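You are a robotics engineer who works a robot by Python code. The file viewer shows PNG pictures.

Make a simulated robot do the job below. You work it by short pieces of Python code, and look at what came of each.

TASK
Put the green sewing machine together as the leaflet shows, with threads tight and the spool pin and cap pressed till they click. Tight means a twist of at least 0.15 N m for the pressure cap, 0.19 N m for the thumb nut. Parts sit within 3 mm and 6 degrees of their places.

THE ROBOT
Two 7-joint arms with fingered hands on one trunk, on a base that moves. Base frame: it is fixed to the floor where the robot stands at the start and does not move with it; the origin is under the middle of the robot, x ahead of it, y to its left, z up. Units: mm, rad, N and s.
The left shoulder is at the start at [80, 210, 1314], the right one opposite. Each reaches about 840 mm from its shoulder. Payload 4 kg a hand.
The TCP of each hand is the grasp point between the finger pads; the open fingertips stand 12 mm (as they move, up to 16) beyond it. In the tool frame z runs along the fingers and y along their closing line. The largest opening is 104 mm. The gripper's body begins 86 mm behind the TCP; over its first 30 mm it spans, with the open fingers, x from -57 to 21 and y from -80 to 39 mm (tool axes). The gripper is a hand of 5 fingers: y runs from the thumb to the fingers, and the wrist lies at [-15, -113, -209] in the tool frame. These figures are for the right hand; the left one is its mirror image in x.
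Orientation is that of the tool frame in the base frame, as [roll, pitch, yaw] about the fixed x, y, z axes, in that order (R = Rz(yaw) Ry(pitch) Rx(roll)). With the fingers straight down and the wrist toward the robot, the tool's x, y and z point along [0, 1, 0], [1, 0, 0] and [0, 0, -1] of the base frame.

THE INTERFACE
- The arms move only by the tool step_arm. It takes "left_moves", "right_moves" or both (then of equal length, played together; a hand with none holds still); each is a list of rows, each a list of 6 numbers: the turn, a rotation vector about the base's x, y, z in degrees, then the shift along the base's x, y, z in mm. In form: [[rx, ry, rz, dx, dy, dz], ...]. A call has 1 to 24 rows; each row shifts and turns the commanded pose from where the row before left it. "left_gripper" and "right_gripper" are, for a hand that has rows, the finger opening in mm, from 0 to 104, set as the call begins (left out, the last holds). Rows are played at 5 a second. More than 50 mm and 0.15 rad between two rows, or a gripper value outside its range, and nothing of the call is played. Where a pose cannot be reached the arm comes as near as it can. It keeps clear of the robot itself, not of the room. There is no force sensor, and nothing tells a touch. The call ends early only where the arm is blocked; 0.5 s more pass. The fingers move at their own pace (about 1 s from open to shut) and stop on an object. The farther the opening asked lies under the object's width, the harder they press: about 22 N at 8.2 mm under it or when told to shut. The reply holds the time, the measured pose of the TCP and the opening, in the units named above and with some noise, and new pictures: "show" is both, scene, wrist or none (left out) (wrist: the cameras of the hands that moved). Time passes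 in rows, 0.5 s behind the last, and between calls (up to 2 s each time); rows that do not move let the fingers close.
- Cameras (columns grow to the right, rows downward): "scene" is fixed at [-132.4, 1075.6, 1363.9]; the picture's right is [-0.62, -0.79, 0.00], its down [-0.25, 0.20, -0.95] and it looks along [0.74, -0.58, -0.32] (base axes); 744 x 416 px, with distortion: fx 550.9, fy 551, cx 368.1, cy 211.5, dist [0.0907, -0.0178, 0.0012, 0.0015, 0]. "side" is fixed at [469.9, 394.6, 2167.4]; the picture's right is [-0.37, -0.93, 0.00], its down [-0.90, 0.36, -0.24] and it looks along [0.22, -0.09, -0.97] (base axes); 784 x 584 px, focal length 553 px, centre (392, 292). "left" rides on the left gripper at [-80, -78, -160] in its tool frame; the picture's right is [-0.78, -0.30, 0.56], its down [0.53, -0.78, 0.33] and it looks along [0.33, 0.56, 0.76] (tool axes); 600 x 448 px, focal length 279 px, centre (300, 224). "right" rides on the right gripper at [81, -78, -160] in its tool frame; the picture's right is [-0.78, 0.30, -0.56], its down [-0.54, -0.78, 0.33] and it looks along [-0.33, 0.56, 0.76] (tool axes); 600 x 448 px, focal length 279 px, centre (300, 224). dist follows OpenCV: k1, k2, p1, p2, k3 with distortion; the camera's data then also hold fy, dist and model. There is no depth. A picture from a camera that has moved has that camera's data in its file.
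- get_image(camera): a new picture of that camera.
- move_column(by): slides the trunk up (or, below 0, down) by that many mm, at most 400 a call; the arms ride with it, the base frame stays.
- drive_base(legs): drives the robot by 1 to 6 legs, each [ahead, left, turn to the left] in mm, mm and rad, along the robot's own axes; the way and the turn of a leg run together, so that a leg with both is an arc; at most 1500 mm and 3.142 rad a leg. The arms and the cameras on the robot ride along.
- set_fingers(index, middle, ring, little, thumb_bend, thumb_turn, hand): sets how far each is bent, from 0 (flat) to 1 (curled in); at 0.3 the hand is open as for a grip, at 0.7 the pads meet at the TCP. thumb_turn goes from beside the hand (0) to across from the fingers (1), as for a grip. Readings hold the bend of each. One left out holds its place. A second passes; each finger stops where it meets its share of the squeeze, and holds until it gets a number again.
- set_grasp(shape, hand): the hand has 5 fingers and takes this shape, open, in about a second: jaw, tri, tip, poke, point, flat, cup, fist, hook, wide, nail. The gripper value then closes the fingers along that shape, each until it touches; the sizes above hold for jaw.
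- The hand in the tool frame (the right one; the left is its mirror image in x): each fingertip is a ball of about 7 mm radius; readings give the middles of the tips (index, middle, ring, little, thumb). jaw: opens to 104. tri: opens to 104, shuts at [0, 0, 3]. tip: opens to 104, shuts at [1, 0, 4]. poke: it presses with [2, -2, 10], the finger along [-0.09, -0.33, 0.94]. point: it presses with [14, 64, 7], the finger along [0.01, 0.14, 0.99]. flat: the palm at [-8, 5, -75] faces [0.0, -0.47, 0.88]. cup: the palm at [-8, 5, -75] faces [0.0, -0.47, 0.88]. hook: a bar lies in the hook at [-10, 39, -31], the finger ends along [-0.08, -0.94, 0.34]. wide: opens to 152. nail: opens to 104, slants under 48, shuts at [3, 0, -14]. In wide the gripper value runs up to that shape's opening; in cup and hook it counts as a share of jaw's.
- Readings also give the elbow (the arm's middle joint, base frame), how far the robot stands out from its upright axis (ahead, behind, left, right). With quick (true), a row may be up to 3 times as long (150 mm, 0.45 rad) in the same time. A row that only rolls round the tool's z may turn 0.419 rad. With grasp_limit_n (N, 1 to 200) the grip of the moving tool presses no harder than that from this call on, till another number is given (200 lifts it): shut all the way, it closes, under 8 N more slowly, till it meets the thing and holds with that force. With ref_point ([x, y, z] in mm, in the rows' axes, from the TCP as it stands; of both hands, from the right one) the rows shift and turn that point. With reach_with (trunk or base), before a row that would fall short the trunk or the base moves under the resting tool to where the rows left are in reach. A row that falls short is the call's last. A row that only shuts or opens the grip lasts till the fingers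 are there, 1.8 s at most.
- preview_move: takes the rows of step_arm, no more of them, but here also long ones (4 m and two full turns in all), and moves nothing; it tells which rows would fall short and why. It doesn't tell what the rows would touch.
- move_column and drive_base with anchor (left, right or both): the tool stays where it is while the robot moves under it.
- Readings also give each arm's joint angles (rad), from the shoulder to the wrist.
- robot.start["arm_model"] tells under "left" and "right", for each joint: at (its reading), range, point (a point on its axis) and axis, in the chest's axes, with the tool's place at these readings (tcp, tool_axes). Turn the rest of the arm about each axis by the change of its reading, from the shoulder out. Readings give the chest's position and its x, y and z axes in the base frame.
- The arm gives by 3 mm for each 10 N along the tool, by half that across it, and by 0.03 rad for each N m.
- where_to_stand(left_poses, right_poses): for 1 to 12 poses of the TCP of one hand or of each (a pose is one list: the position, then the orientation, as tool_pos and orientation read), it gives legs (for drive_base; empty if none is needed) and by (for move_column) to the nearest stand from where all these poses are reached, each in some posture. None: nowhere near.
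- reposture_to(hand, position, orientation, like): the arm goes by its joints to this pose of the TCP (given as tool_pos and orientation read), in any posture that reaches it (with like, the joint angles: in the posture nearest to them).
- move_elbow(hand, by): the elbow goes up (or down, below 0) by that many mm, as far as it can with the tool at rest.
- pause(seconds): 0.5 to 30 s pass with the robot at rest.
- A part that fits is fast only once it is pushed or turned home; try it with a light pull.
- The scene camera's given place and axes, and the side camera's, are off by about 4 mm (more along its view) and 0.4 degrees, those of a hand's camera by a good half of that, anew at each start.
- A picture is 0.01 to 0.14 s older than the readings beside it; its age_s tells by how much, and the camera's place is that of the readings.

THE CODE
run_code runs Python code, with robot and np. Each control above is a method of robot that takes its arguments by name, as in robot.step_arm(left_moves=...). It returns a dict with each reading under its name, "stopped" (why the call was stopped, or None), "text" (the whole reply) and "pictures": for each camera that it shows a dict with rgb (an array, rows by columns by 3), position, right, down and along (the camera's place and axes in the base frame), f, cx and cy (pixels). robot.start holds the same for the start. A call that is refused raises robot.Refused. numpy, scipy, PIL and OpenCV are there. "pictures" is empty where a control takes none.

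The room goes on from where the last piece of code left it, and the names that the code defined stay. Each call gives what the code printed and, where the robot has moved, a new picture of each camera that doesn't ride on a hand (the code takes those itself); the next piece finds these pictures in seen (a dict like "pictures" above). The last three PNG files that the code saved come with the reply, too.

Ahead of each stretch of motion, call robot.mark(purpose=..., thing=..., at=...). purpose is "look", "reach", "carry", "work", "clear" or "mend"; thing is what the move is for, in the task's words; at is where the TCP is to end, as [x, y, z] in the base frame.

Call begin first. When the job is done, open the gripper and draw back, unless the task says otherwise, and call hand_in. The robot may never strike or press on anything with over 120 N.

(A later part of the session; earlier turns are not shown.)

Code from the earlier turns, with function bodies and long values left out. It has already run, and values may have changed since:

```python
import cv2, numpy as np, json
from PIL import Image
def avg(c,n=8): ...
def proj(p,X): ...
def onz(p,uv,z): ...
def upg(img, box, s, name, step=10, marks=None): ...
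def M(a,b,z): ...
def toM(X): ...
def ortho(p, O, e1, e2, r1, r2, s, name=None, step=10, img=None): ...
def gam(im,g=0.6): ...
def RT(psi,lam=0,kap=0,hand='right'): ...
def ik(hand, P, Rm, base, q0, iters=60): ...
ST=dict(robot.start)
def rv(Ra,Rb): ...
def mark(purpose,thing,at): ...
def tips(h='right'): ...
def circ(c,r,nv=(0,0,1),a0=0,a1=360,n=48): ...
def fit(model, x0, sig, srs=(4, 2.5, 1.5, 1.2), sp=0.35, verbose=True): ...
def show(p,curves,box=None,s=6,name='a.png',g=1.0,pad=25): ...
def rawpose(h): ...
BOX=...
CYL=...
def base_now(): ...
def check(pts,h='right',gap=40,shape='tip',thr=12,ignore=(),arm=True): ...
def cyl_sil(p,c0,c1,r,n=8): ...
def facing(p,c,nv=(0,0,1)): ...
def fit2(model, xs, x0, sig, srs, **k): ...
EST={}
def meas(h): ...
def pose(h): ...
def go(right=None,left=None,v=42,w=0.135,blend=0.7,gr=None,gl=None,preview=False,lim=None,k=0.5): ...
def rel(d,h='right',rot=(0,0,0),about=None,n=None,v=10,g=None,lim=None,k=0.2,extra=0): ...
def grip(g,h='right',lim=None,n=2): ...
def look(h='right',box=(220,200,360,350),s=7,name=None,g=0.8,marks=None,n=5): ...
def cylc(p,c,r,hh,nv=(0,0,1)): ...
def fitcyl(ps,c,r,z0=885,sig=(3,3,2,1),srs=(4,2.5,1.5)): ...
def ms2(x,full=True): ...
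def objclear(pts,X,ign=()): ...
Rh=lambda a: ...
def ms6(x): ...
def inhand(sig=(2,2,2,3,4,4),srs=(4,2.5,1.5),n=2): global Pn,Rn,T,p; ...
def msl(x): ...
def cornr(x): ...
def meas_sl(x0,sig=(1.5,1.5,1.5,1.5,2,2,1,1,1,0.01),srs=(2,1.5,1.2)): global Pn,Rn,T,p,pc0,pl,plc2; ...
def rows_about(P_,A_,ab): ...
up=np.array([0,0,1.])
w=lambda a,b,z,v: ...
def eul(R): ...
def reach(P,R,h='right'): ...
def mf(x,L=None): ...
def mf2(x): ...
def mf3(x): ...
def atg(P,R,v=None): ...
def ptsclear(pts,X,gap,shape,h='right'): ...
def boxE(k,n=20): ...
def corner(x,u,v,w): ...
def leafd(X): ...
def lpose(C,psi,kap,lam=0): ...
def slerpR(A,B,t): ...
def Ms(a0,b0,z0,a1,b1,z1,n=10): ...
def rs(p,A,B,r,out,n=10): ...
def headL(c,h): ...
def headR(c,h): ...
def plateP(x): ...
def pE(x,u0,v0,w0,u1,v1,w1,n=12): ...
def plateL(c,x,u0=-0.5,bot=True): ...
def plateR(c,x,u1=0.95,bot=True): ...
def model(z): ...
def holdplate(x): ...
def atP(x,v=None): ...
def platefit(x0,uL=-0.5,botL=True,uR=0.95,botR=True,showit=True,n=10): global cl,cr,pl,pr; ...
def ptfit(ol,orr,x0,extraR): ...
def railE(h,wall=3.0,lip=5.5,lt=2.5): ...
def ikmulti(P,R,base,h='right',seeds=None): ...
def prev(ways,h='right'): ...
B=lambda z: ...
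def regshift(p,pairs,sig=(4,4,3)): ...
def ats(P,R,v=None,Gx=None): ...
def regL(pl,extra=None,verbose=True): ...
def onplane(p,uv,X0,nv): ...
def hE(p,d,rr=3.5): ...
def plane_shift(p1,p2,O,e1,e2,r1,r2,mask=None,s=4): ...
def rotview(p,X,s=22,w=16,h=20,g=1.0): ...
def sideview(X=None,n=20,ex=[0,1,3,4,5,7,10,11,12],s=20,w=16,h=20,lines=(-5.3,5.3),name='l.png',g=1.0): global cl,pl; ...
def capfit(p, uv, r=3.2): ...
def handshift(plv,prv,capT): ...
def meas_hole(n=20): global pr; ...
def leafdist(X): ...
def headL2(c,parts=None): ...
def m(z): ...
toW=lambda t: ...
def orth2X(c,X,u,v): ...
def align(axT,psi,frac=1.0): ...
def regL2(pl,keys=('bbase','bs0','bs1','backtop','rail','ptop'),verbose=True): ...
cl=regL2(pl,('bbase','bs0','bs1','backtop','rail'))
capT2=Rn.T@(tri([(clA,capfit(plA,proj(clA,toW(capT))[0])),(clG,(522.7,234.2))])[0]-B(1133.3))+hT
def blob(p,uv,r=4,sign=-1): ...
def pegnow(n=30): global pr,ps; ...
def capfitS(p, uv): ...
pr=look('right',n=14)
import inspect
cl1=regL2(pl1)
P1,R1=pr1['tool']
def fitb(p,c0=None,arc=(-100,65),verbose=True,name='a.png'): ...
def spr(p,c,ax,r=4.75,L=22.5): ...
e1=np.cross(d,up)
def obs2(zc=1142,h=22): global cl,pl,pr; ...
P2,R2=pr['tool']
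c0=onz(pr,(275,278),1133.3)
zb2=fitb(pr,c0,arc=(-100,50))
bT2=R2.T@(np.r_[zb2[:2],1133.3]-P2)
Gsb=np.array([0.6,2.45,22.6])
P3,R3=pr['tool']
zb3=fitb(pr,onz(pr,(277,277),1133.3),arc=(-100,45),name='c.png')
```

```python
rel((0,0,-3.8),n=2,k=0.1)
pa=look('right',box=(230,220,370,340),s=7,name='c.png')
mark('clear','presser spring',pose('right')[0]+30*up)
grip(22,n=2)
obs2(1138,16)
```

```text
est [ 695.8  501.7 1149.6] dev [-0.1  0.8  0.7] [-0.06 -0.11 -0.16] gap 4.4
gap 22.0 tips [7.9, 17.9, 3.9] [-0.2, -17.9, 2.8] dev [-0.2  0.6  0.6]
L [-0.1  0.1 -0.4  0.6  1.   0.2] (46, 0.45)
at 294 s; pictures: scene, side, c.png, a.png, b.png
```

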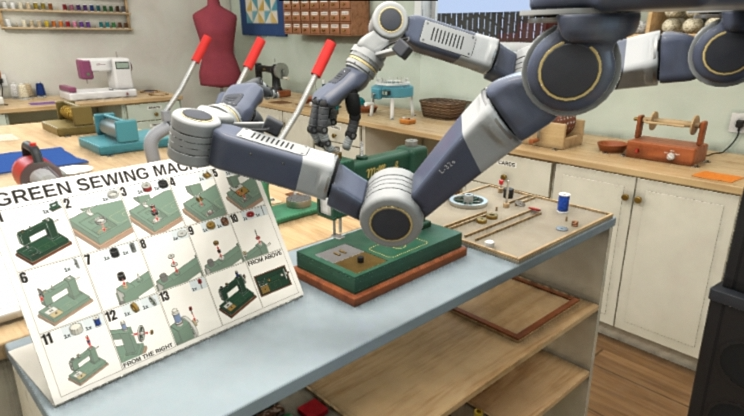

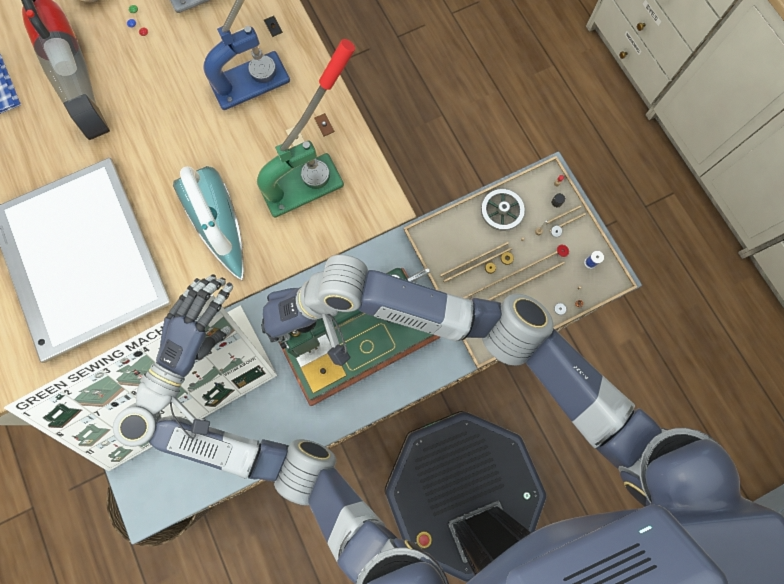

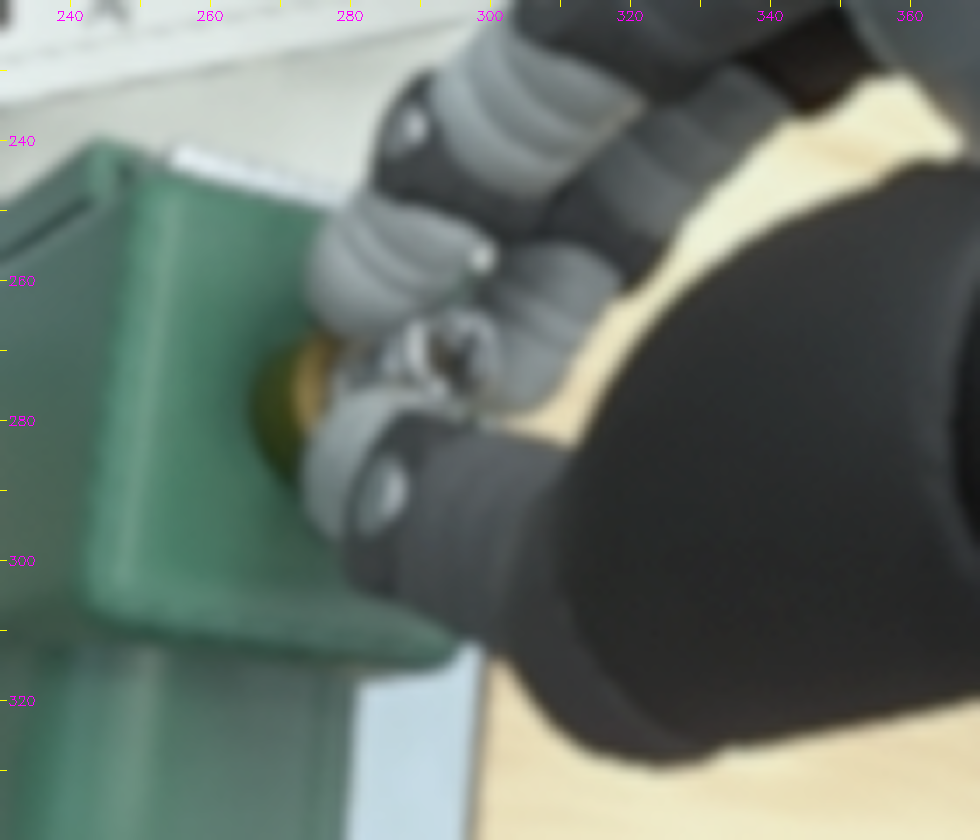

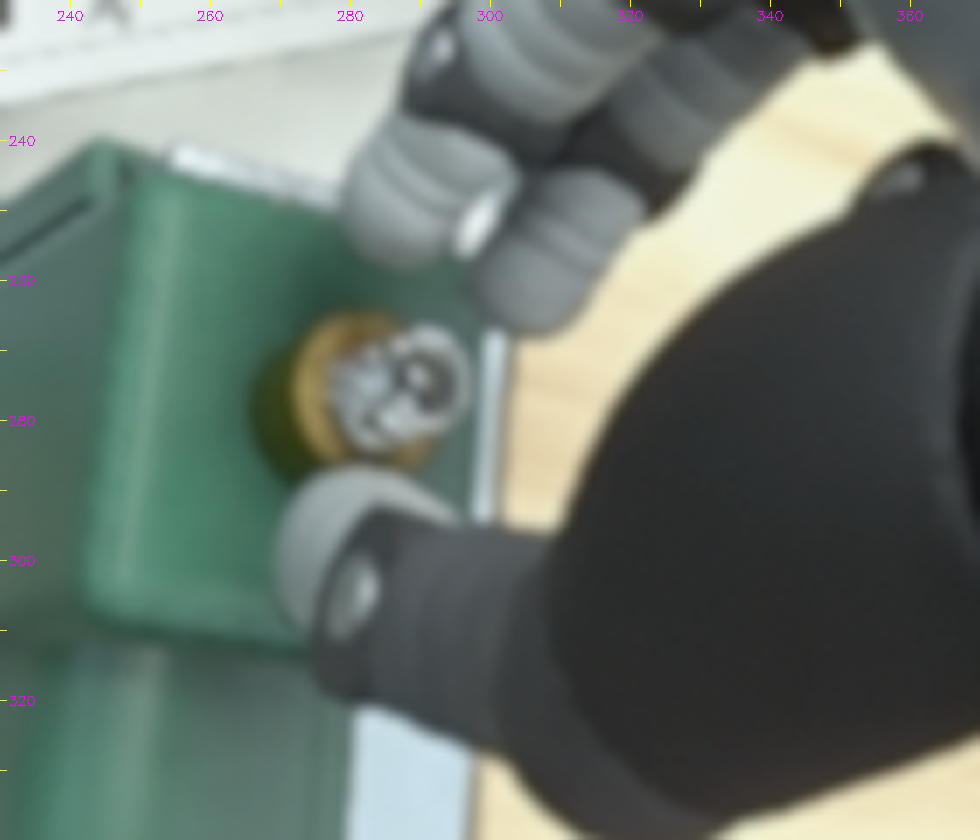

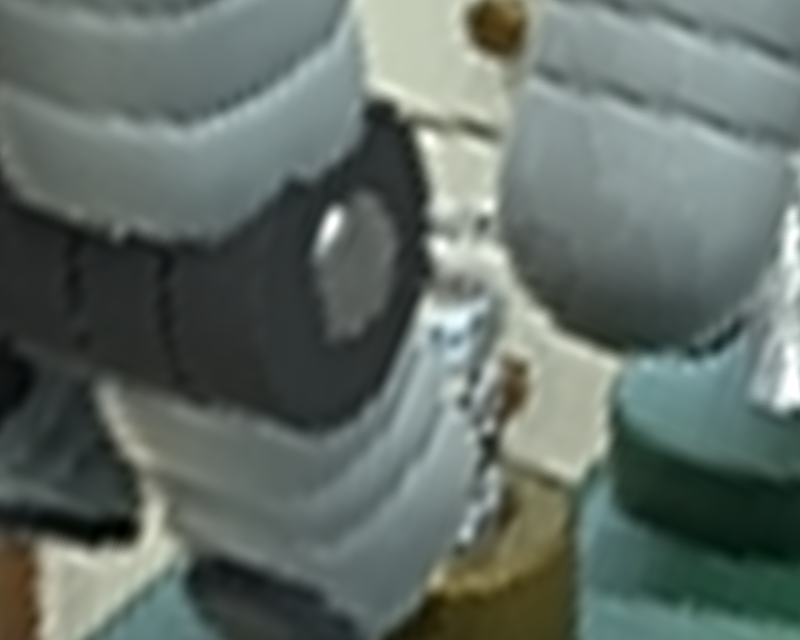

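```python
print(list(BOX.keys()),list(CYL.keys())); print(tips('right'))
CAP=np.array([818.3,-174.4,910.])
Gc=np.array([2.2,1.9,5.0])
for psi in (0,20,40,60,75):
    R=RT(psi); t=ats(CAP-7*up,R,None,Gc)
    print(psi); check([(t[0]+z*up,R) for z in (40,20,0)],'right',gap=42,shape='tri',thr=25,ignore=('pcap','cap'))
print({k:v for k,v in robot.start['arm_model']['right'].items() if k!='joints'} if isinstance(robot.start['arm_model']['right'],dict) else None)
```

```text
['table', 'base', 'bed', 'head', 'foot', 'arm', 'pillar', 'plinth', 'shaft', 'bars', 'rails'] ['spool', 'pspring', 'tspring', 'pcap', 'cotter', 'cap', 'pin', 'nut', 'collar', 'hub', 'peg', 'wheel', 'bush', 'stud', 'boss', 'felt', 'disc1', 'sknob']
[[  7.9  17.9   3.9]
 [ -9.   17.    3.2]
 [-25.9  -6.2 -56.9]
 [-35.4  -6.8 -62.7]
 [ -0.2 -17.9   2.8]]
0
clear 3 ikerr 0.0 {'index/cotter': (np.float64(11.2), 2), 'others/cotter': (np.float64(0.4), 2), 'index/table': (np.float64(14.2), 2), 'thumb/table': (np.float64(13.7), 2), 'others/table': (np.float64(14.2), 2)} [ 0.83  0.95 -0.96  0.77  0.9  -0.85 -0.28]
20
clear 3 ikerr 0.0 {'others/cotter': (np.float64(3.2), 2), 'index/cotter': (np.float64(23.2), 2), 'index/table': (np.float64(14.2), 2), 'thumb/table': (np.float64(13.7), 2), 'others/table': (np.float64(14.2), 2)} [ 0.75  1.03 -0.81  0.53  1.17 -0.97 -0.9 ]
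40
clear 3 ikerr 0.016 {'others/cotter': (np.float64(3.2), 2), 'index/table': (np.float64(14.2), 2), 'thumb/table': (np.float64(13.7), 2), 'others/table': (np.float64(14.2), 2)} [ 0.58  1.23 -0.69  0.03  1.36 -1.12 -1.51]
60
clear 3 ikerr 0.117 {'others/cotter': (np.float64(7.0), 2), 'index/table': (np.float64(14.2), 2), 'thumb/table': (np.float64(13.7), 2), 'others/table': (np.float64(14.2), 2)} [ 0.58  1.24 -0.61  0.03  1.27 -1.28 -1.79]
75
clear 3 ikerr 0.189 {'index/table': (np.float64(14.2), 2), 'thumb/table': (np.float64(13.7), 2), 'others/table': (np.float64(14.2), 2), 'others/cotter': (np.float64(13.2), 2)} [ 0.56  1.26 -0.66  0.03  1.27 -1.39 -1.98]
{'at': [0.22986, 0.99903, -0.30683, 1.6736, 0.26162, -1.96908, 0.21415], 'range': [[-1.8675, 1.8675], [-1.15192, 2.16421], [-2.56563, 2.56563], [0.03491, 2.56563], [-2.86234, 2.86234], [-2.00713, 2.00713], [-3.00197, 3.00197]], 'point': [[75.8, -210.0, 70.3], [76.0, -210.0, 0.3], [149.9, -227.3, -48.2], [310.8, -271.0, -177.4], [339.5, -248.8, -86.3], [437.8, -209.0, 88.0], [480.2, -209.0, 32.3]], 'axis': [[0.003, 0.0, -1.0], [-0.2278, -0.9737, -0.0007], [0.8204, -0.1916, -0.5387], [-0.0588, -0.9655, 0.2538], [0.4816, 0.1952, 0.8544], [0.1694, -0.9772, 0.1278], [0.6058, 0.001, -0.7956]], 'slides': [False, False, False, False, False, False, False], 'tcp': [552.3, -193.8, -120.6], 'tool_axes': [[-0.0003, 1.0, 0.001], [1.0, 0.0003, 0.005], [0.005, 0.001, -1.0]]}
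at 294 s; pictures: none, as the robot has not moved
```

```python
P0,R0=pose('right')
Rc=RT(22)
ways=[(P0+40*up,R0,25),(M(140,75,1215),RT(62)),(M(330,60,1190),RT(40)),(np.array([775,-60,1060.]),RT(26)),ats(CAP+30*up,Rc,30,Gc)]
pts=go(right=ways,preview=True); check(pts['right'],'right',gap=36,shape='tri',thr=25)
```

```text
24 every row is in reach
right 
clear 24 ikerr 0.0 {'index/head': (np.float64(24.4), 0), 'index/bush': (np.float64(16.0), 0), 'thumb/head': (np.float64(24.0), 0), 'thumb/bush': (np.float64(17.7), 0), 'others/head': (np.float64(24.4), 0), 'others/bush': (np.float64(16.5), 0), 'index/pcap': (np.float64(22.6), 23), 'thumb/pcap': (np.float64(23.9), 23), 'others/pcap': (np.float64(23.1), 23), 'others/cotter': (np.float64(19.1), 23)} [ 0.78  1.07 -0.82  0.6   1.17 -1.06 -0.87]
at 294 s; pictures: scene, side
```

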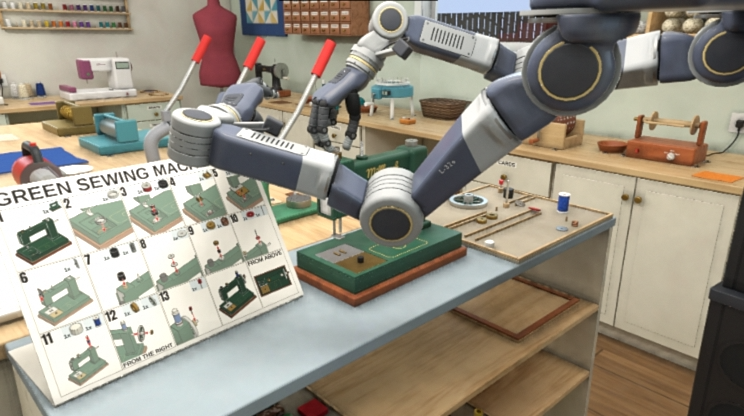

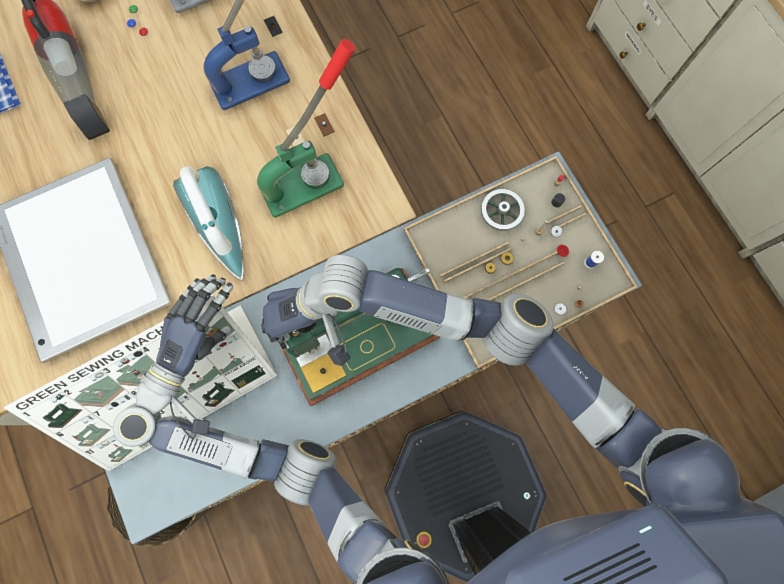

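```python
mark('reach','pressure cap',ways[-1][0])
go(right=ways,gr=37,lim=200)
pc1=look('right',box=(200,180,380,350),s=6,name='a.png',g=0.65)
Image.fromarray(pc1['rgb']).save('c.png')
pl=avg('left',6); cl=regL2(pl); cl['rgb']=pl['rgb']; cl['f32']=pl['f32']
Image.fromarray(rotview(cl,B(1135),s=16,w=20,h=22)).save('b.png')
```

```text
Traceback (most recent call last):
  File "code31", line 31, in go
    r=step(k=k if i+m>=n else 0,**kw)
  File "code31", line 14, in step
    Pm,Rm=meas(h); kk=1 if r.get('stopped') else k
          ~~~~^^^
  File "code31", line 4, in meas
    a=campose(h,robot.get_image(camera=h)['pictures'][h]); b=rawpose(h)
  File "code55", line 4, in campose
    c,A=CAMN[h]; U_,_,V_=np.linalg.svd(Rc(p.get('raw',p))); Rn=U_@V_@A.T
                                       ~~^^^^^^^^^^^^^^^^
TypeError: 'numpy.ndarray' object is not callable
at 299 s; pictures: scene, side
```

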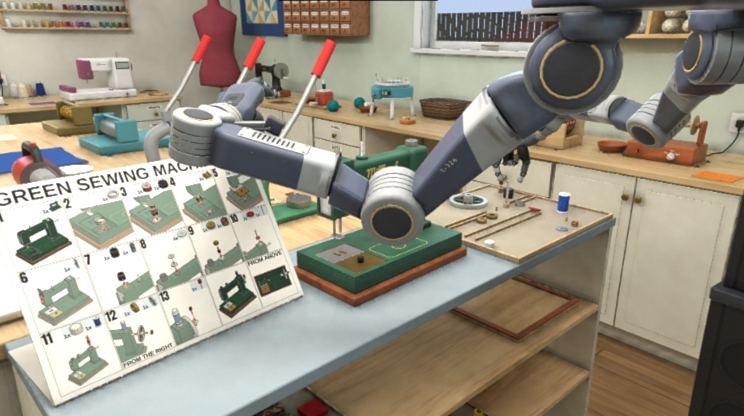

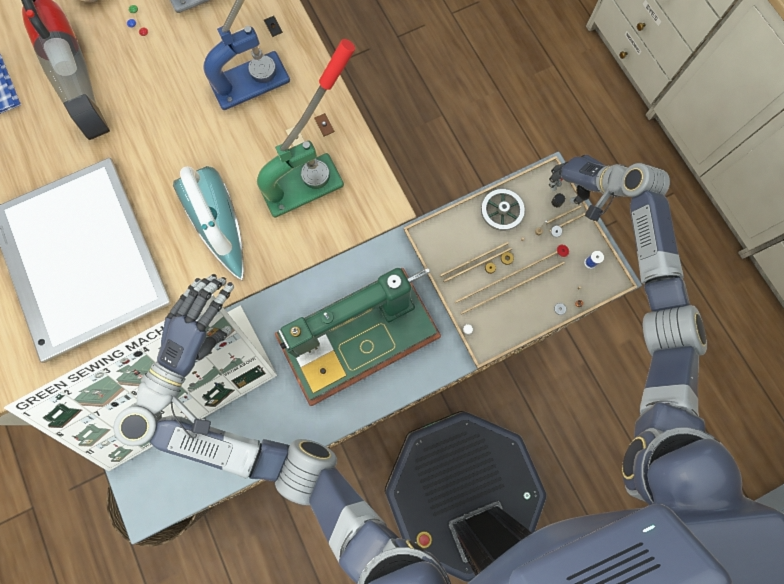

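```python
def Rc(p): return np.column_stack([p['right'],p['down'],p['along']])
Pm,Rm=meas('right'); print(Pm,rawpose('right')[0],ways[-1][0],np.degrees(rv(ways[-1][1],Rm)))
EST['right']=((Pm+ways[-1][0])/2,slerpR(ways[-1][1],Rm,0.5))
FUNCS={k for k,v in globals().items() if inspect.isfunction(v)}; print(sorted(FUNCS))
pc1=look('right',box=(200,180,380,350),s=6,name='a.png',g=0.65)
Image.fromarray(pc1['rgb']).save('c.png')
pl=avg('left',6); cl=regL2(pl); cl['rgb']=pl['rgb']; cl['f32']=pl['f32']
Image.fromarray(rotview(cl,B(1135),s=16,w=20,h=22)).save('b.png')
print(ST['right_joint angles'])
```

```text
[ 818.627 -180.729  945.195] [ 818.1 -180.7  945.9] [ 817.362 -177.152  945.   ] [0.159 0.147 0.066]
['B', 'M', 'Ms', 'RT', 'Rc', 'Rfor', 'Rh', 'Rpl', 'Rz', '_handmodel', '_hm0', '_look', 'adj', 'adjc', 'align', 'applym', 'at', 'atC', 'atD', 'atN', 'atP', 'atg', 'ats', 'avg', 'base_now', 'basis', 'bededges', 'bedmodel', 'blob', 'boxE', 'c7', 'campose', 'capfit', 'capfitS', 'caps', 'cat', 'cd', 'check', 'circ', 'cm', 'corner', 'cornr', 'cyl_sil', 'cylc', 'dense', 'dogedges', 'dogpts', 'dogwire', 'drawhand', 'eul', 'facing', 'fimg', 'findedge', 'fingers', 'fit', 'fit2', 'fitb', 'fitcyl', 'fitdogface', 'fk_chest', 'fromcam', 'gam', 'gaussian_filter', 'gaussian_filter1d', 'go', 'gray', 'grip', 'hE', 'handmodel', 'handshift', 'headL', 'headL2', 'headR', 'hold', 'holdplate', 'ik', 'ikmulti', 'inhand', 'leafd', 'leafdist', 'least_squares', 'look', 'lpose', 'm', 'm1', 'map_coordinates', 'mark', 'masked', 'mb', 'mb2', 'mc2', 'md', 'md2', 'md3', 'meas', 'meas_hole', 'meas_sl', 'mf', 'mf2', 'mf3', 'mfo', 'mh', 'minclear', 'mj', 'mj2', 'mk', 'mkR', 'ml', 'mo', 'mo6', 'model', 'mounted', 'mp', 'mp2', 'mp6', 'mq', 'mr', 'ms', 'ms2', 'ms6', 'msl', 'mt', 'mt2', 'objclear', 'obs2', 'onplane',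 'onx', 'onx2', 'onz', 'ornament', 'orth2X', 'ortho', 'pE', 'pegnow', 'pitdist', 'plan', 'plane_shift', 'plateE', 'plateL', 'plateP', 'plateR', 'platefit', 'plrel', 'pose', 'prev', 'proj', 'ptfit', 'ptsclear', 'railE', 'rawcam', 'rawpose', 'ray', 'reach', 'recam', 'rect', 'rectE', 'refresh', 'regD', 'regL', 'regL2', 'regfront', 'register', 'regshift', 'regv', 'rel', 'resid', 'rotview', 'rows_about', 'rs', 'rv', 'samecam', 'sample', 'sdf', 'seg', 'show', 'side', 'sideview', 'slerpR', 'spheres', 'spr', 'step', 'sub', 'tgt', 'tiltn', 'tips', 'toM', 'toW', 'tocam', 'torows', 'trayclear', 'tri', 'upd', 'upg', 'vcam', 'visible', 'w']
L [-0.3 -0.3 -0.2 -0.8  1.1 -0.6] (50, 0.22)
[0.777, 1.075, -0.824, 0.6, 1.185, -1.059, -0.873]
at 299 s; pictures: a.png, c.png, b.png
```

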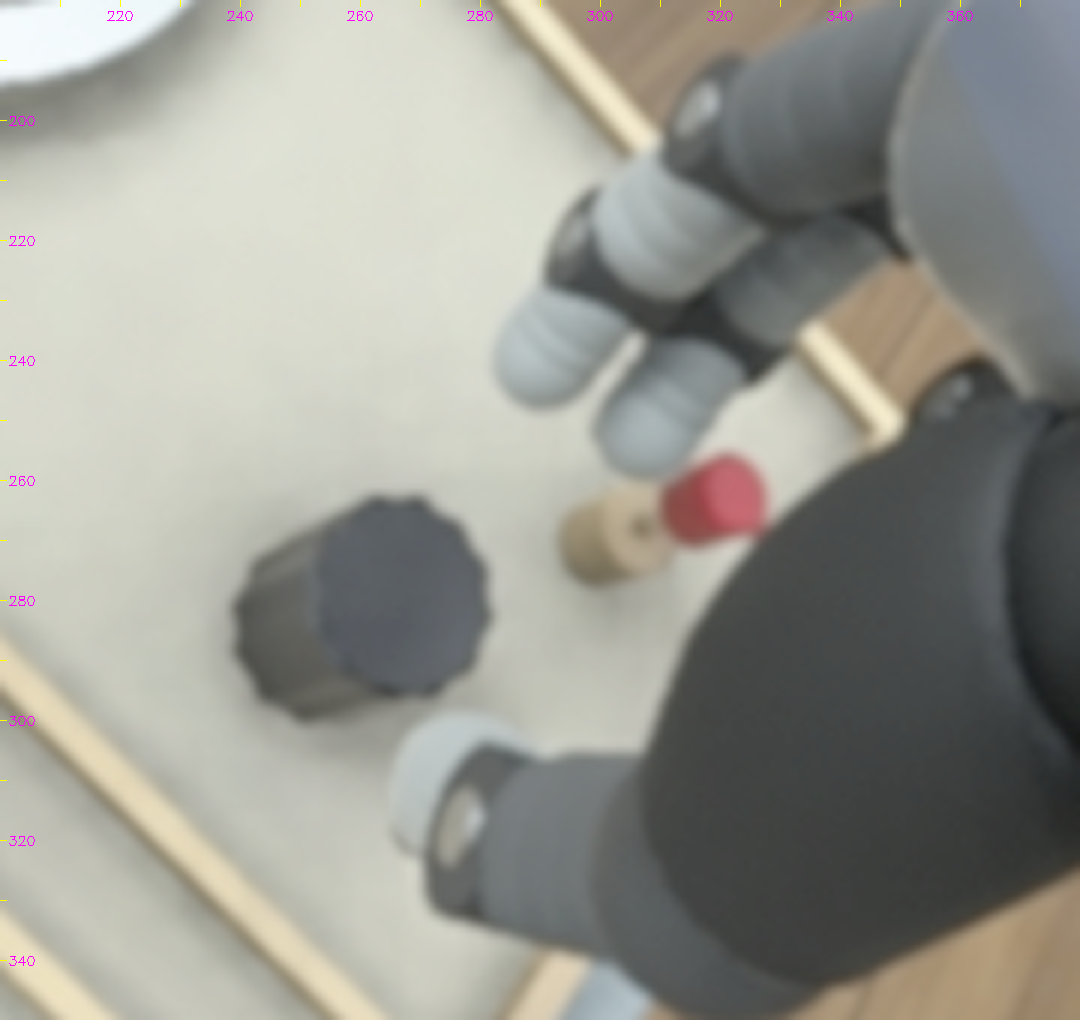

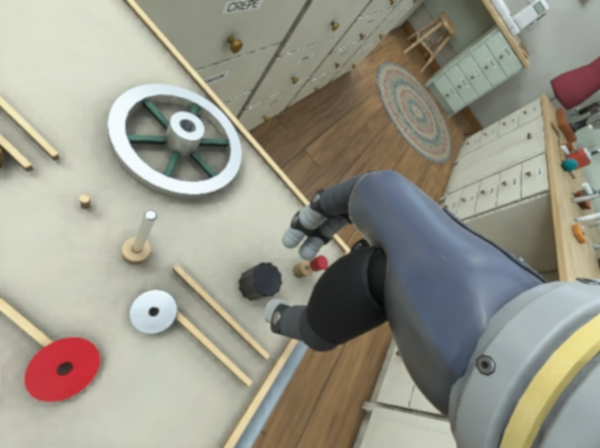

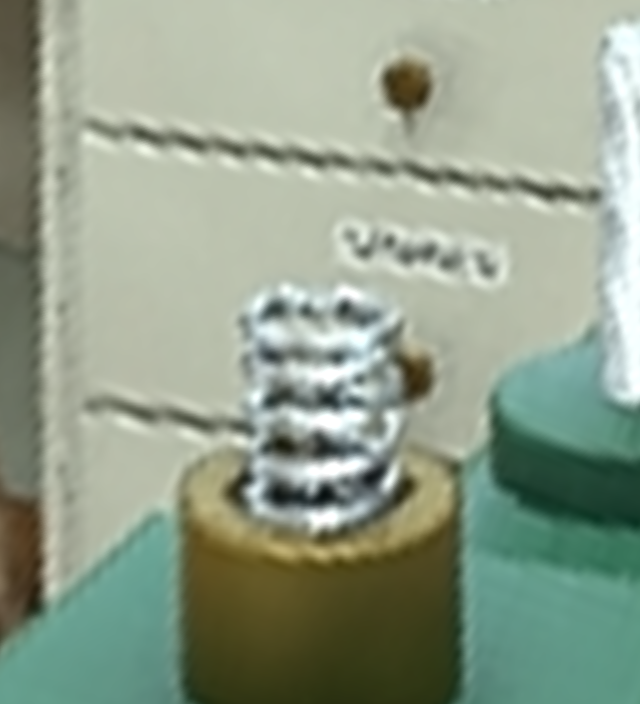

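```python
ms_=[meas('right') for _ in range(4)]
EST['right']=(np.mean([m_[0] for m_ in ms_],0),EST['right'][1]); print(EST['right'][0], ST['right_elbow'], [k for k in ST.keys()])
pc1=look('right',n=8)
c0=onz(pc1,(267.5,279.5),910); print(c0)
x=fitcyl([pc1],c0,13); print(x, fit.info if hasattr(fit,'info') else None)
show(pc1,cylc(pc1,x[:3],x[3],x[2]-885),s=14,name='a.png',g=0.6,pad=10)
Image.fromarray(gam(ortho(pc1,np.array([750,-130,890.]),np.array([0,-1.,0]),np.array([1.,0,0]),(-70,70),(-70,60),7),0.9)).save('b.png')
upg(gam(pc1['rgb'],0.9),(15,190,215,410),5,'c.png');
```

```text
[ 818.627 -180.729  945.195] [427.3, -148.0, 1159.1] ['stopped', 'text', 'clock', 'left_tool_pos', 'left_orientation', 'left_finger_gap', 'left_shape', 'left_bend', 'left_fingertips', 'left_joint angles', 'left_elbow', 'right_tool_pos', 'right_orientation', 'right_finger_gap', 'right_shape', 'right_bend', 'right_fingertips', 'right_joint angles', 'right_elbow', 'trunk travel left (down, up)', 'robot x, y, heading', 'stands out', 'chest position', 'chest axes', 'pictures', 'arm_model', "left joints allow a turn about the tool's z of", "right joints allow a turn about the tool's z of"]
[ 818.682 -176.086  910.   ]
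fit [ 818.53 -175.6   910.37   13.09] sd [0.14 0.08 0.41 0.08] n 56 med 0.21
[ 818.526 -175.601  910.369   13.094] None
at 299 s; pictures: a.png, b.png, c.png
```

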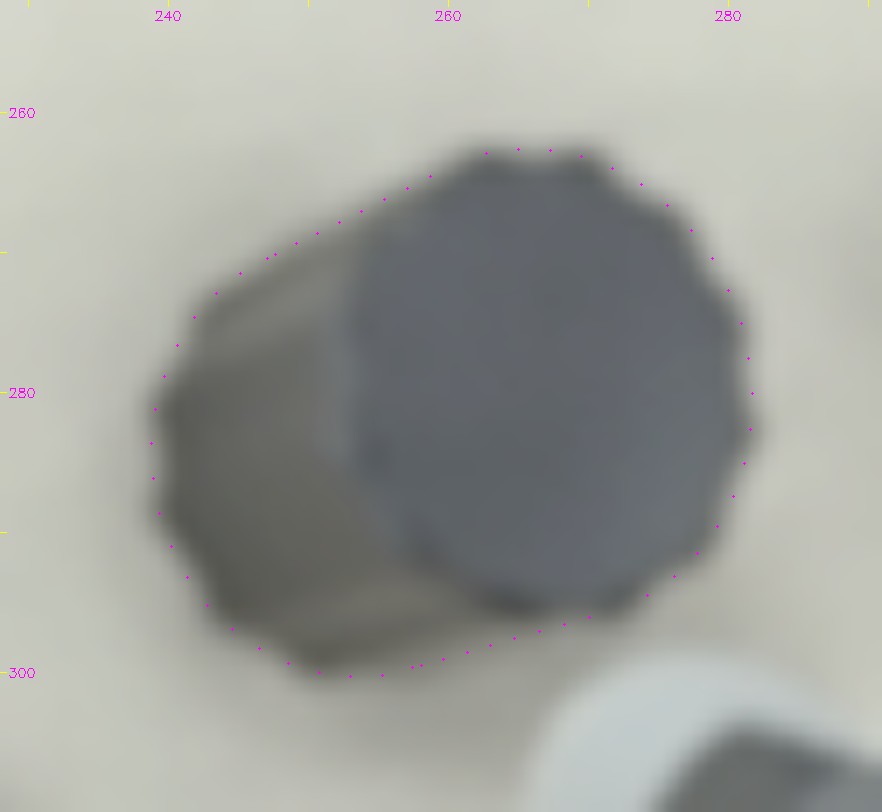

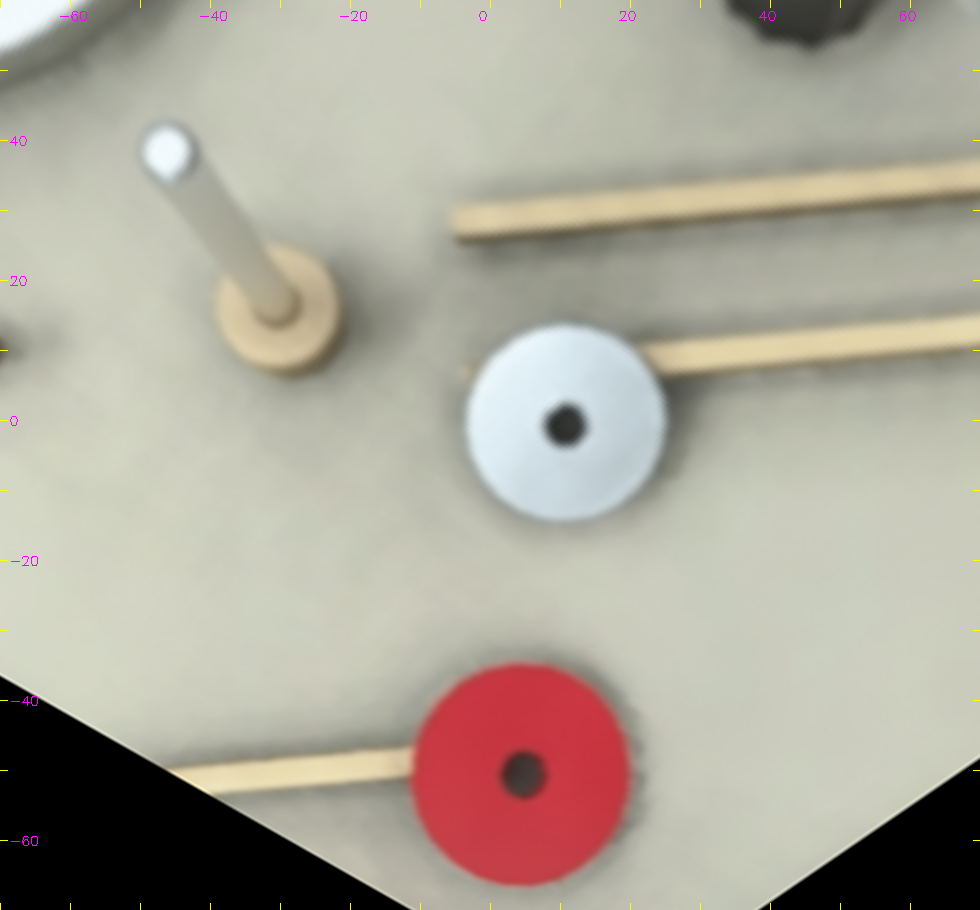

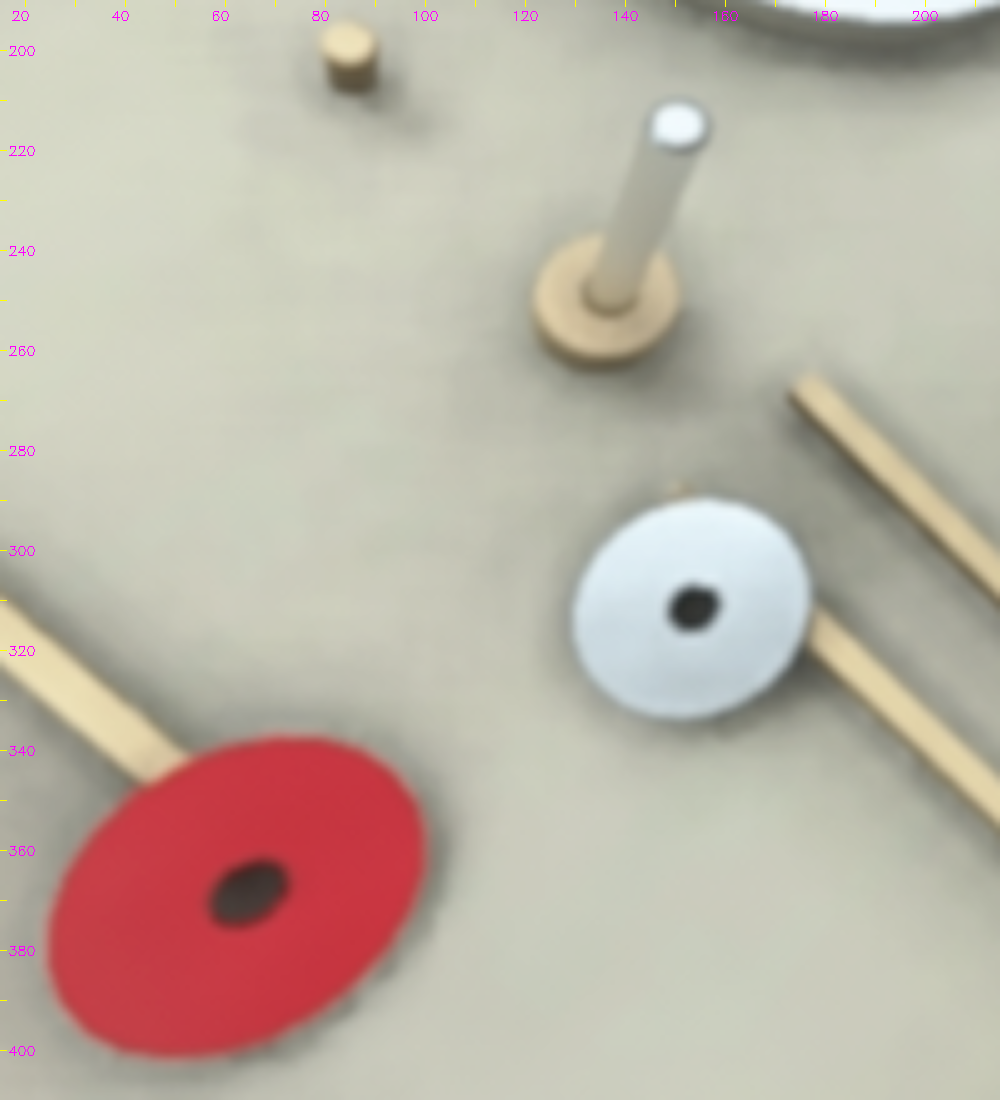

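```python
CAP=np.array([818.5,-175.6,910.4]); Gc=np.array([1.8,1.9,5.0]); Rcap=RT(22)
t=ats(CAP-8*up,Rcap,None,Gc)
mark('reach','pressure cap',t[0])
go(right=[(t[0]+22*up,Rcap,20),(t[0],Rcap,14)],k=0.5)
pc2=look('right',box=(230,210,370,340),s=7,name='a.png',g=0.65,marks=np.vstack([circ(CAP,13.1)[0],circ(CAP-25.4*up,13.1)[0]]))
print(ST["right joints allow a turn about the tool's z of"])
```

```text
right n 4 at [ 816.9 -175.2  907.8] err [-0.5  2.7  0.4] [-0.16 -0.09  0.02] gap 36.3 q [ 0.75  1.03 -0.81  0.54  1.19 -0.98 -0.94] elb [ 429. -133. 1147.]
[1.92, -0.175]
at 301 s; pictures: scene, side, a.png
```

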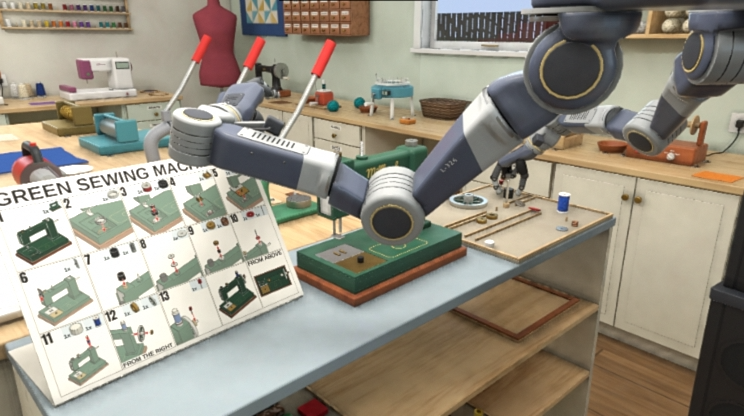

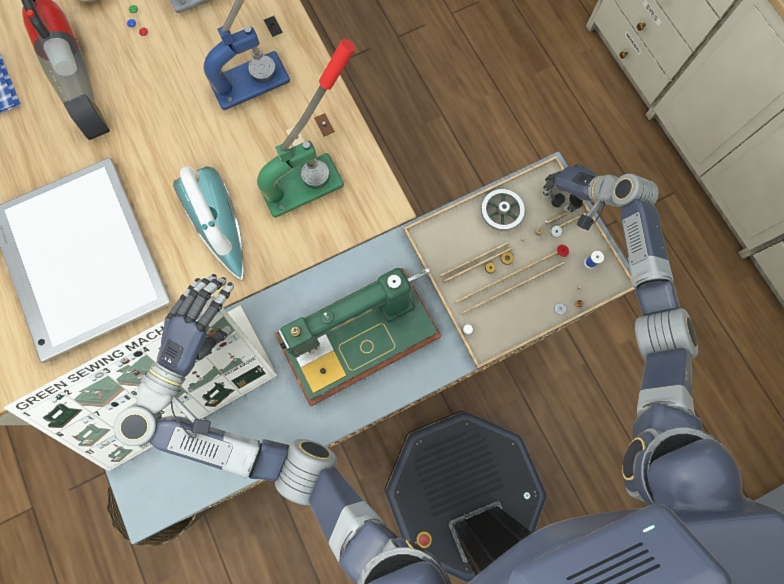

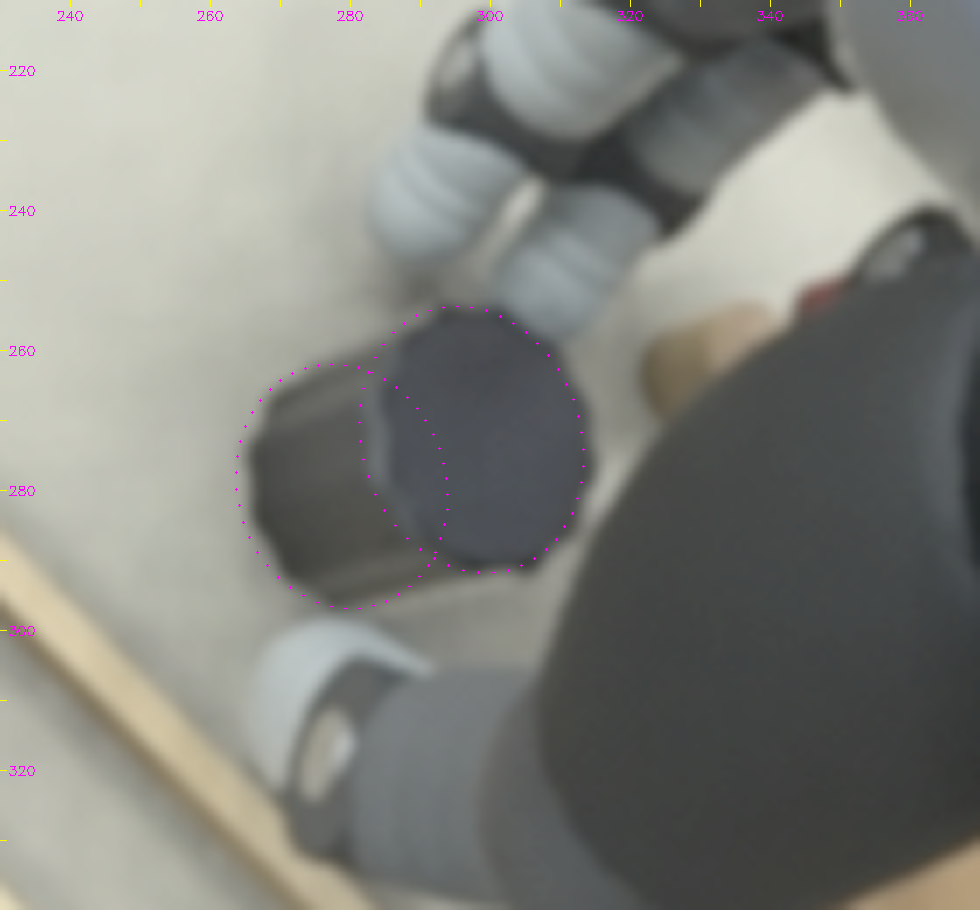

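```python
EST['right']=(meas('right')[0],EST['right'][1])
rel((0.5,-2.5,-0.3),n=1,g=30,k=0.3)
grip(12,lim=14,n=3)
pc3=look('right',box=(230,210,370,340),s=7,name='a.png',g=0.65)
print(tips('right')[[0,1,4]])
```

```text
est [ 816.8 -178.   907.3] dev [-1.8 -0.8 -0.7] [-0.07 -0.07  0.07] gap 29.8
gap 21.8 tips [8.4, 16.6, 4.2] [0.0, -19.2, 3.0] dev [-1.2 -0.6 -0.4]
[[  8.4  16.6   4.2]
 [ -9.   15.7   4.8]
 [  0.  -19.2   3. ]]
at 303 s; pictures: scene, side, a.png
```

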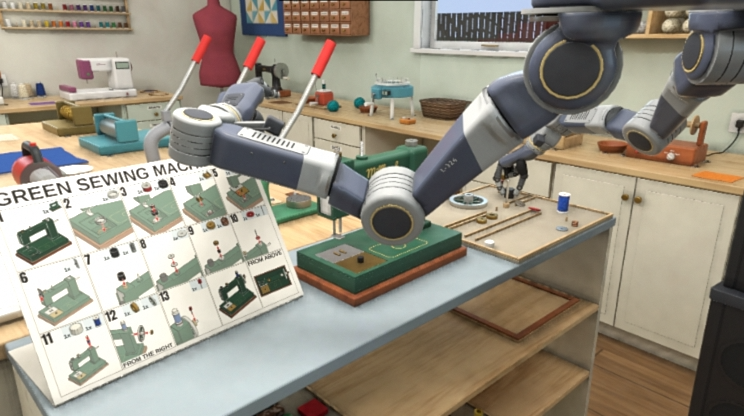

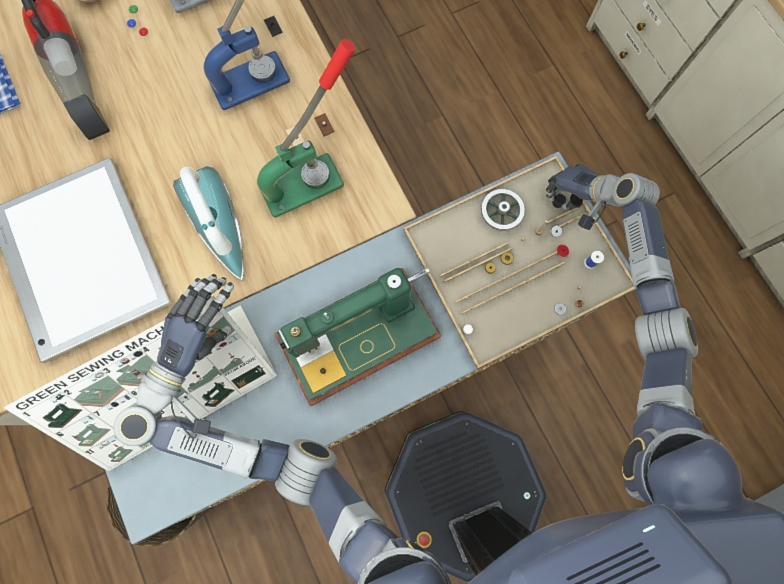

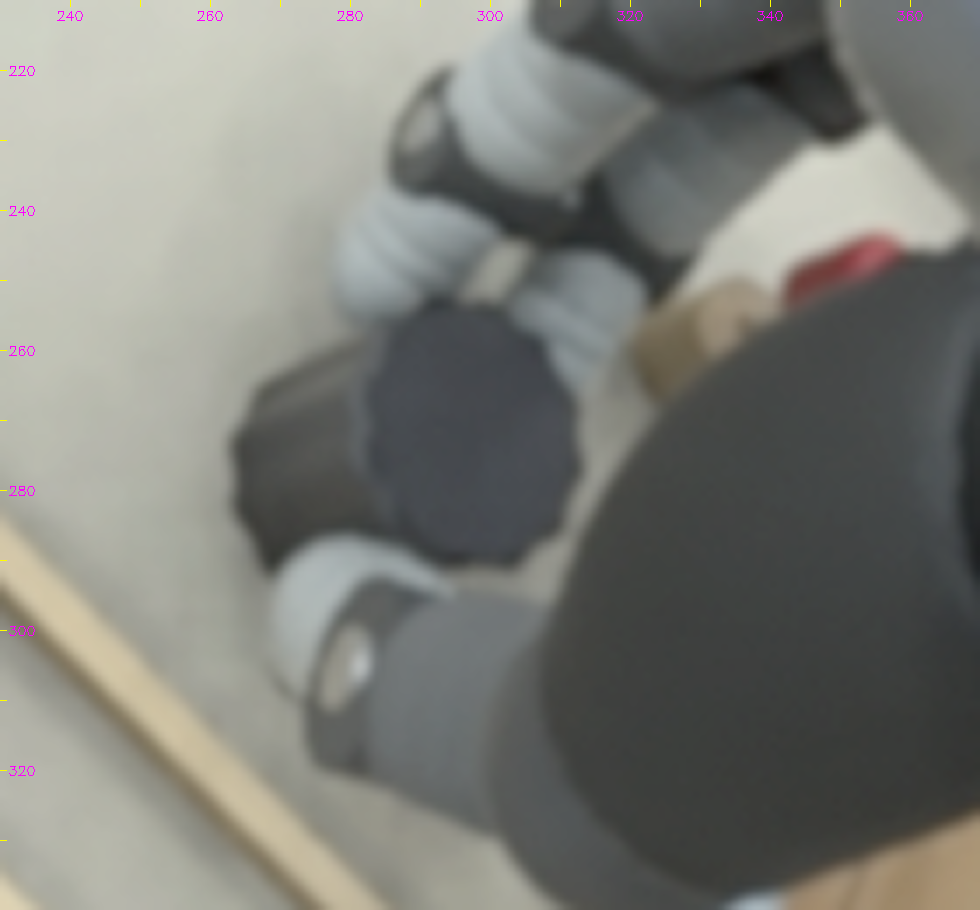

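```python
def capcur(p,z,r=13.05,H=25.3):
    P_,R_=p['tool']; ax=R_@np.array([z[3],z[4],-1.]); ax/=np.linalg.norm(ax); c=P_+R_@z[:3]; f=facing(p,c,ax)
    return [circ(c,r,ax,f+130,f+205,10),circ(c,r,ax,f+230,f+250,3),circ(c,r,ax,f+95,f+125,4),circ(c-H*ax,r,ax,f-80,f+10,12),cyl_sil(p,c-H*ax,c-12*ax,r,5)[1]]
z0=np.array([2.3,0.5,-3.1,0,0])
show(pc3,capcur(pc3,z0),s=14,name='a.png',g=0.6,pad=10)
BT=np.array([696.5,502.3,1133.3])
P0,R0=pose('right')
for psi in (85,90,95,100):
    t=ats(BT+3*up,RT(psi),None,np.array([0.3,-0.5,22.3])); print(psi,ik('right',*t,base_now(),[-0.4,1.47,-0.91,0.67,1.24,-1.29,-0.44])[:2])
```

```text
85 (array([-0.436,  1.49 , -0.886,  0.556,  1.291, -1.302, -0.602]), np.float64(0.00012196988200079945))
90 (array([-0.464,  1.514, -0.868,  0.467,  1.334, -1.329, -0.737]), np.float64(1.4965838894050156e-05))
95 (array([-0.499,  1.545, -0.85 ,  0.358,  1.371, -1.361, -0.879]), np.float64(8.931437071394164e-06))
100 (array([-0.55 ,  1.591, -0.835,  0.211,  1.403, -1.394, -1.035]), np.float64(0.0001342476598383882))
at 303 s; pictures: a.png
```

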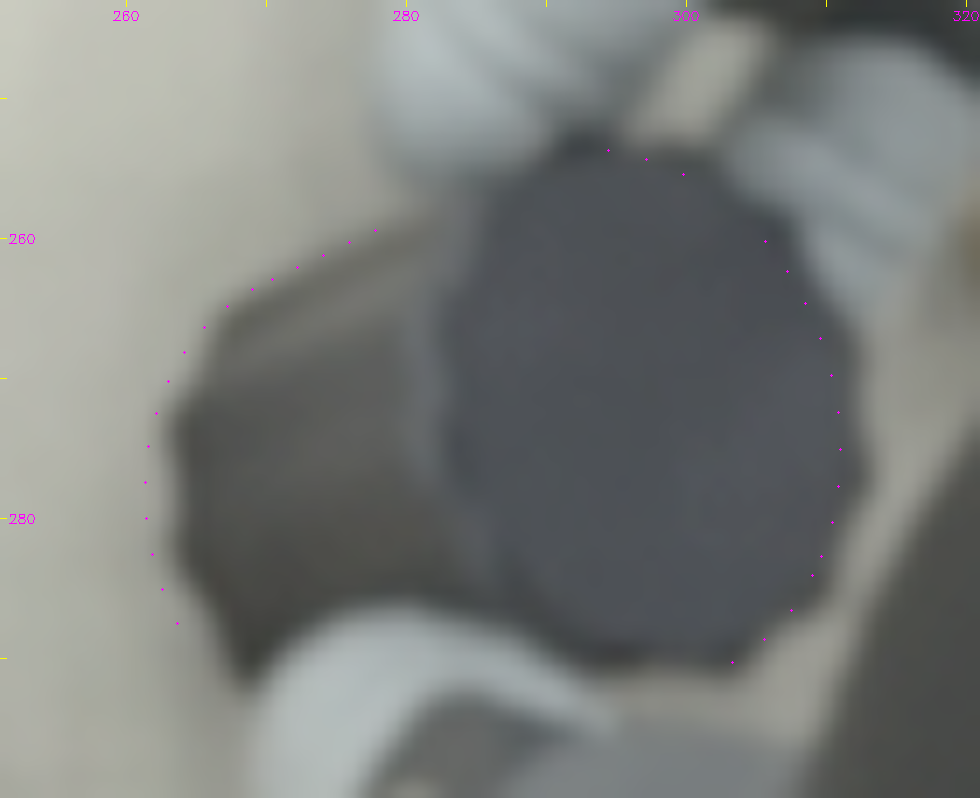

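```python
def fitcap(p,z0,sig=(2,2,0.7,0.03,0.03),name='a.png'):
    z=fit2(lambda z:[(p,e) for e in capcur(p,z)],z0,z0,sig,(2.5,1.5,1.2)); print('cap',z.round(3),fit2.info)
    if name: show(p,capcur(p,z),s=14,name=name,g=0.6,pad=10)
    return z
zc=fitcap(pc3,np.array([1.2,0.9,-3.1,0,0]),(2,2,.7,.005,.005),name='c.png')
Gcb=np.r_[zc[:2]-[2.2,0.9],22.3]
ways=[(P0+45*up,R0,25),(np.array([770,-40,1080.]),RT(30)),(M(300,60,1200),RT(50)),(M(130,90,1205),RT(76)),ats(BT+18*up,RT(88),25,Gcb)]
pts=go(right=ways,preview=True); check(pts['right'],'right',gap=22,shape='tri',thr=20)
print(np.round([np.r_[toM(p_[0]+p_[1]@Gcb)] for p_ in pts['right']][-12:]))
```

```text
cap [ 1.645  1.303 -4.188 -0.002  0.   ] (34, 0.18)
24 every row is in reach
right 
clear 24 ikerr 0.0 {'index/pcap': (np.float64(-6.1), 0), 'thumb/pcap': (np.float64(-0.7), 0), 'others/pcap': (np.float64(-3.5), 0), 'others/cotter': (np.float64(10.1), 0)} [-0.45  1.54 -0.9   0.5   1.35 -1.33 -0.67]
[[ 395.   77. 1140.]
 [ 358.   71. 1155.]
 [ 321.   65. 1169.]
 [ 283.   64. 1178.]
 [ 243.   71. 1179.]
 [ 204.   78. 1181.]
 [ 164.   85. 1182.]
 [ 129.   91. 1180.]
 [ 105.   95. 1172.]
 [  83.   99. 1163.]
 [  63.  102. 1155.]
 [  55.  103. 1151.]]
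at 303 s; pictures: scene, side, c.png
```

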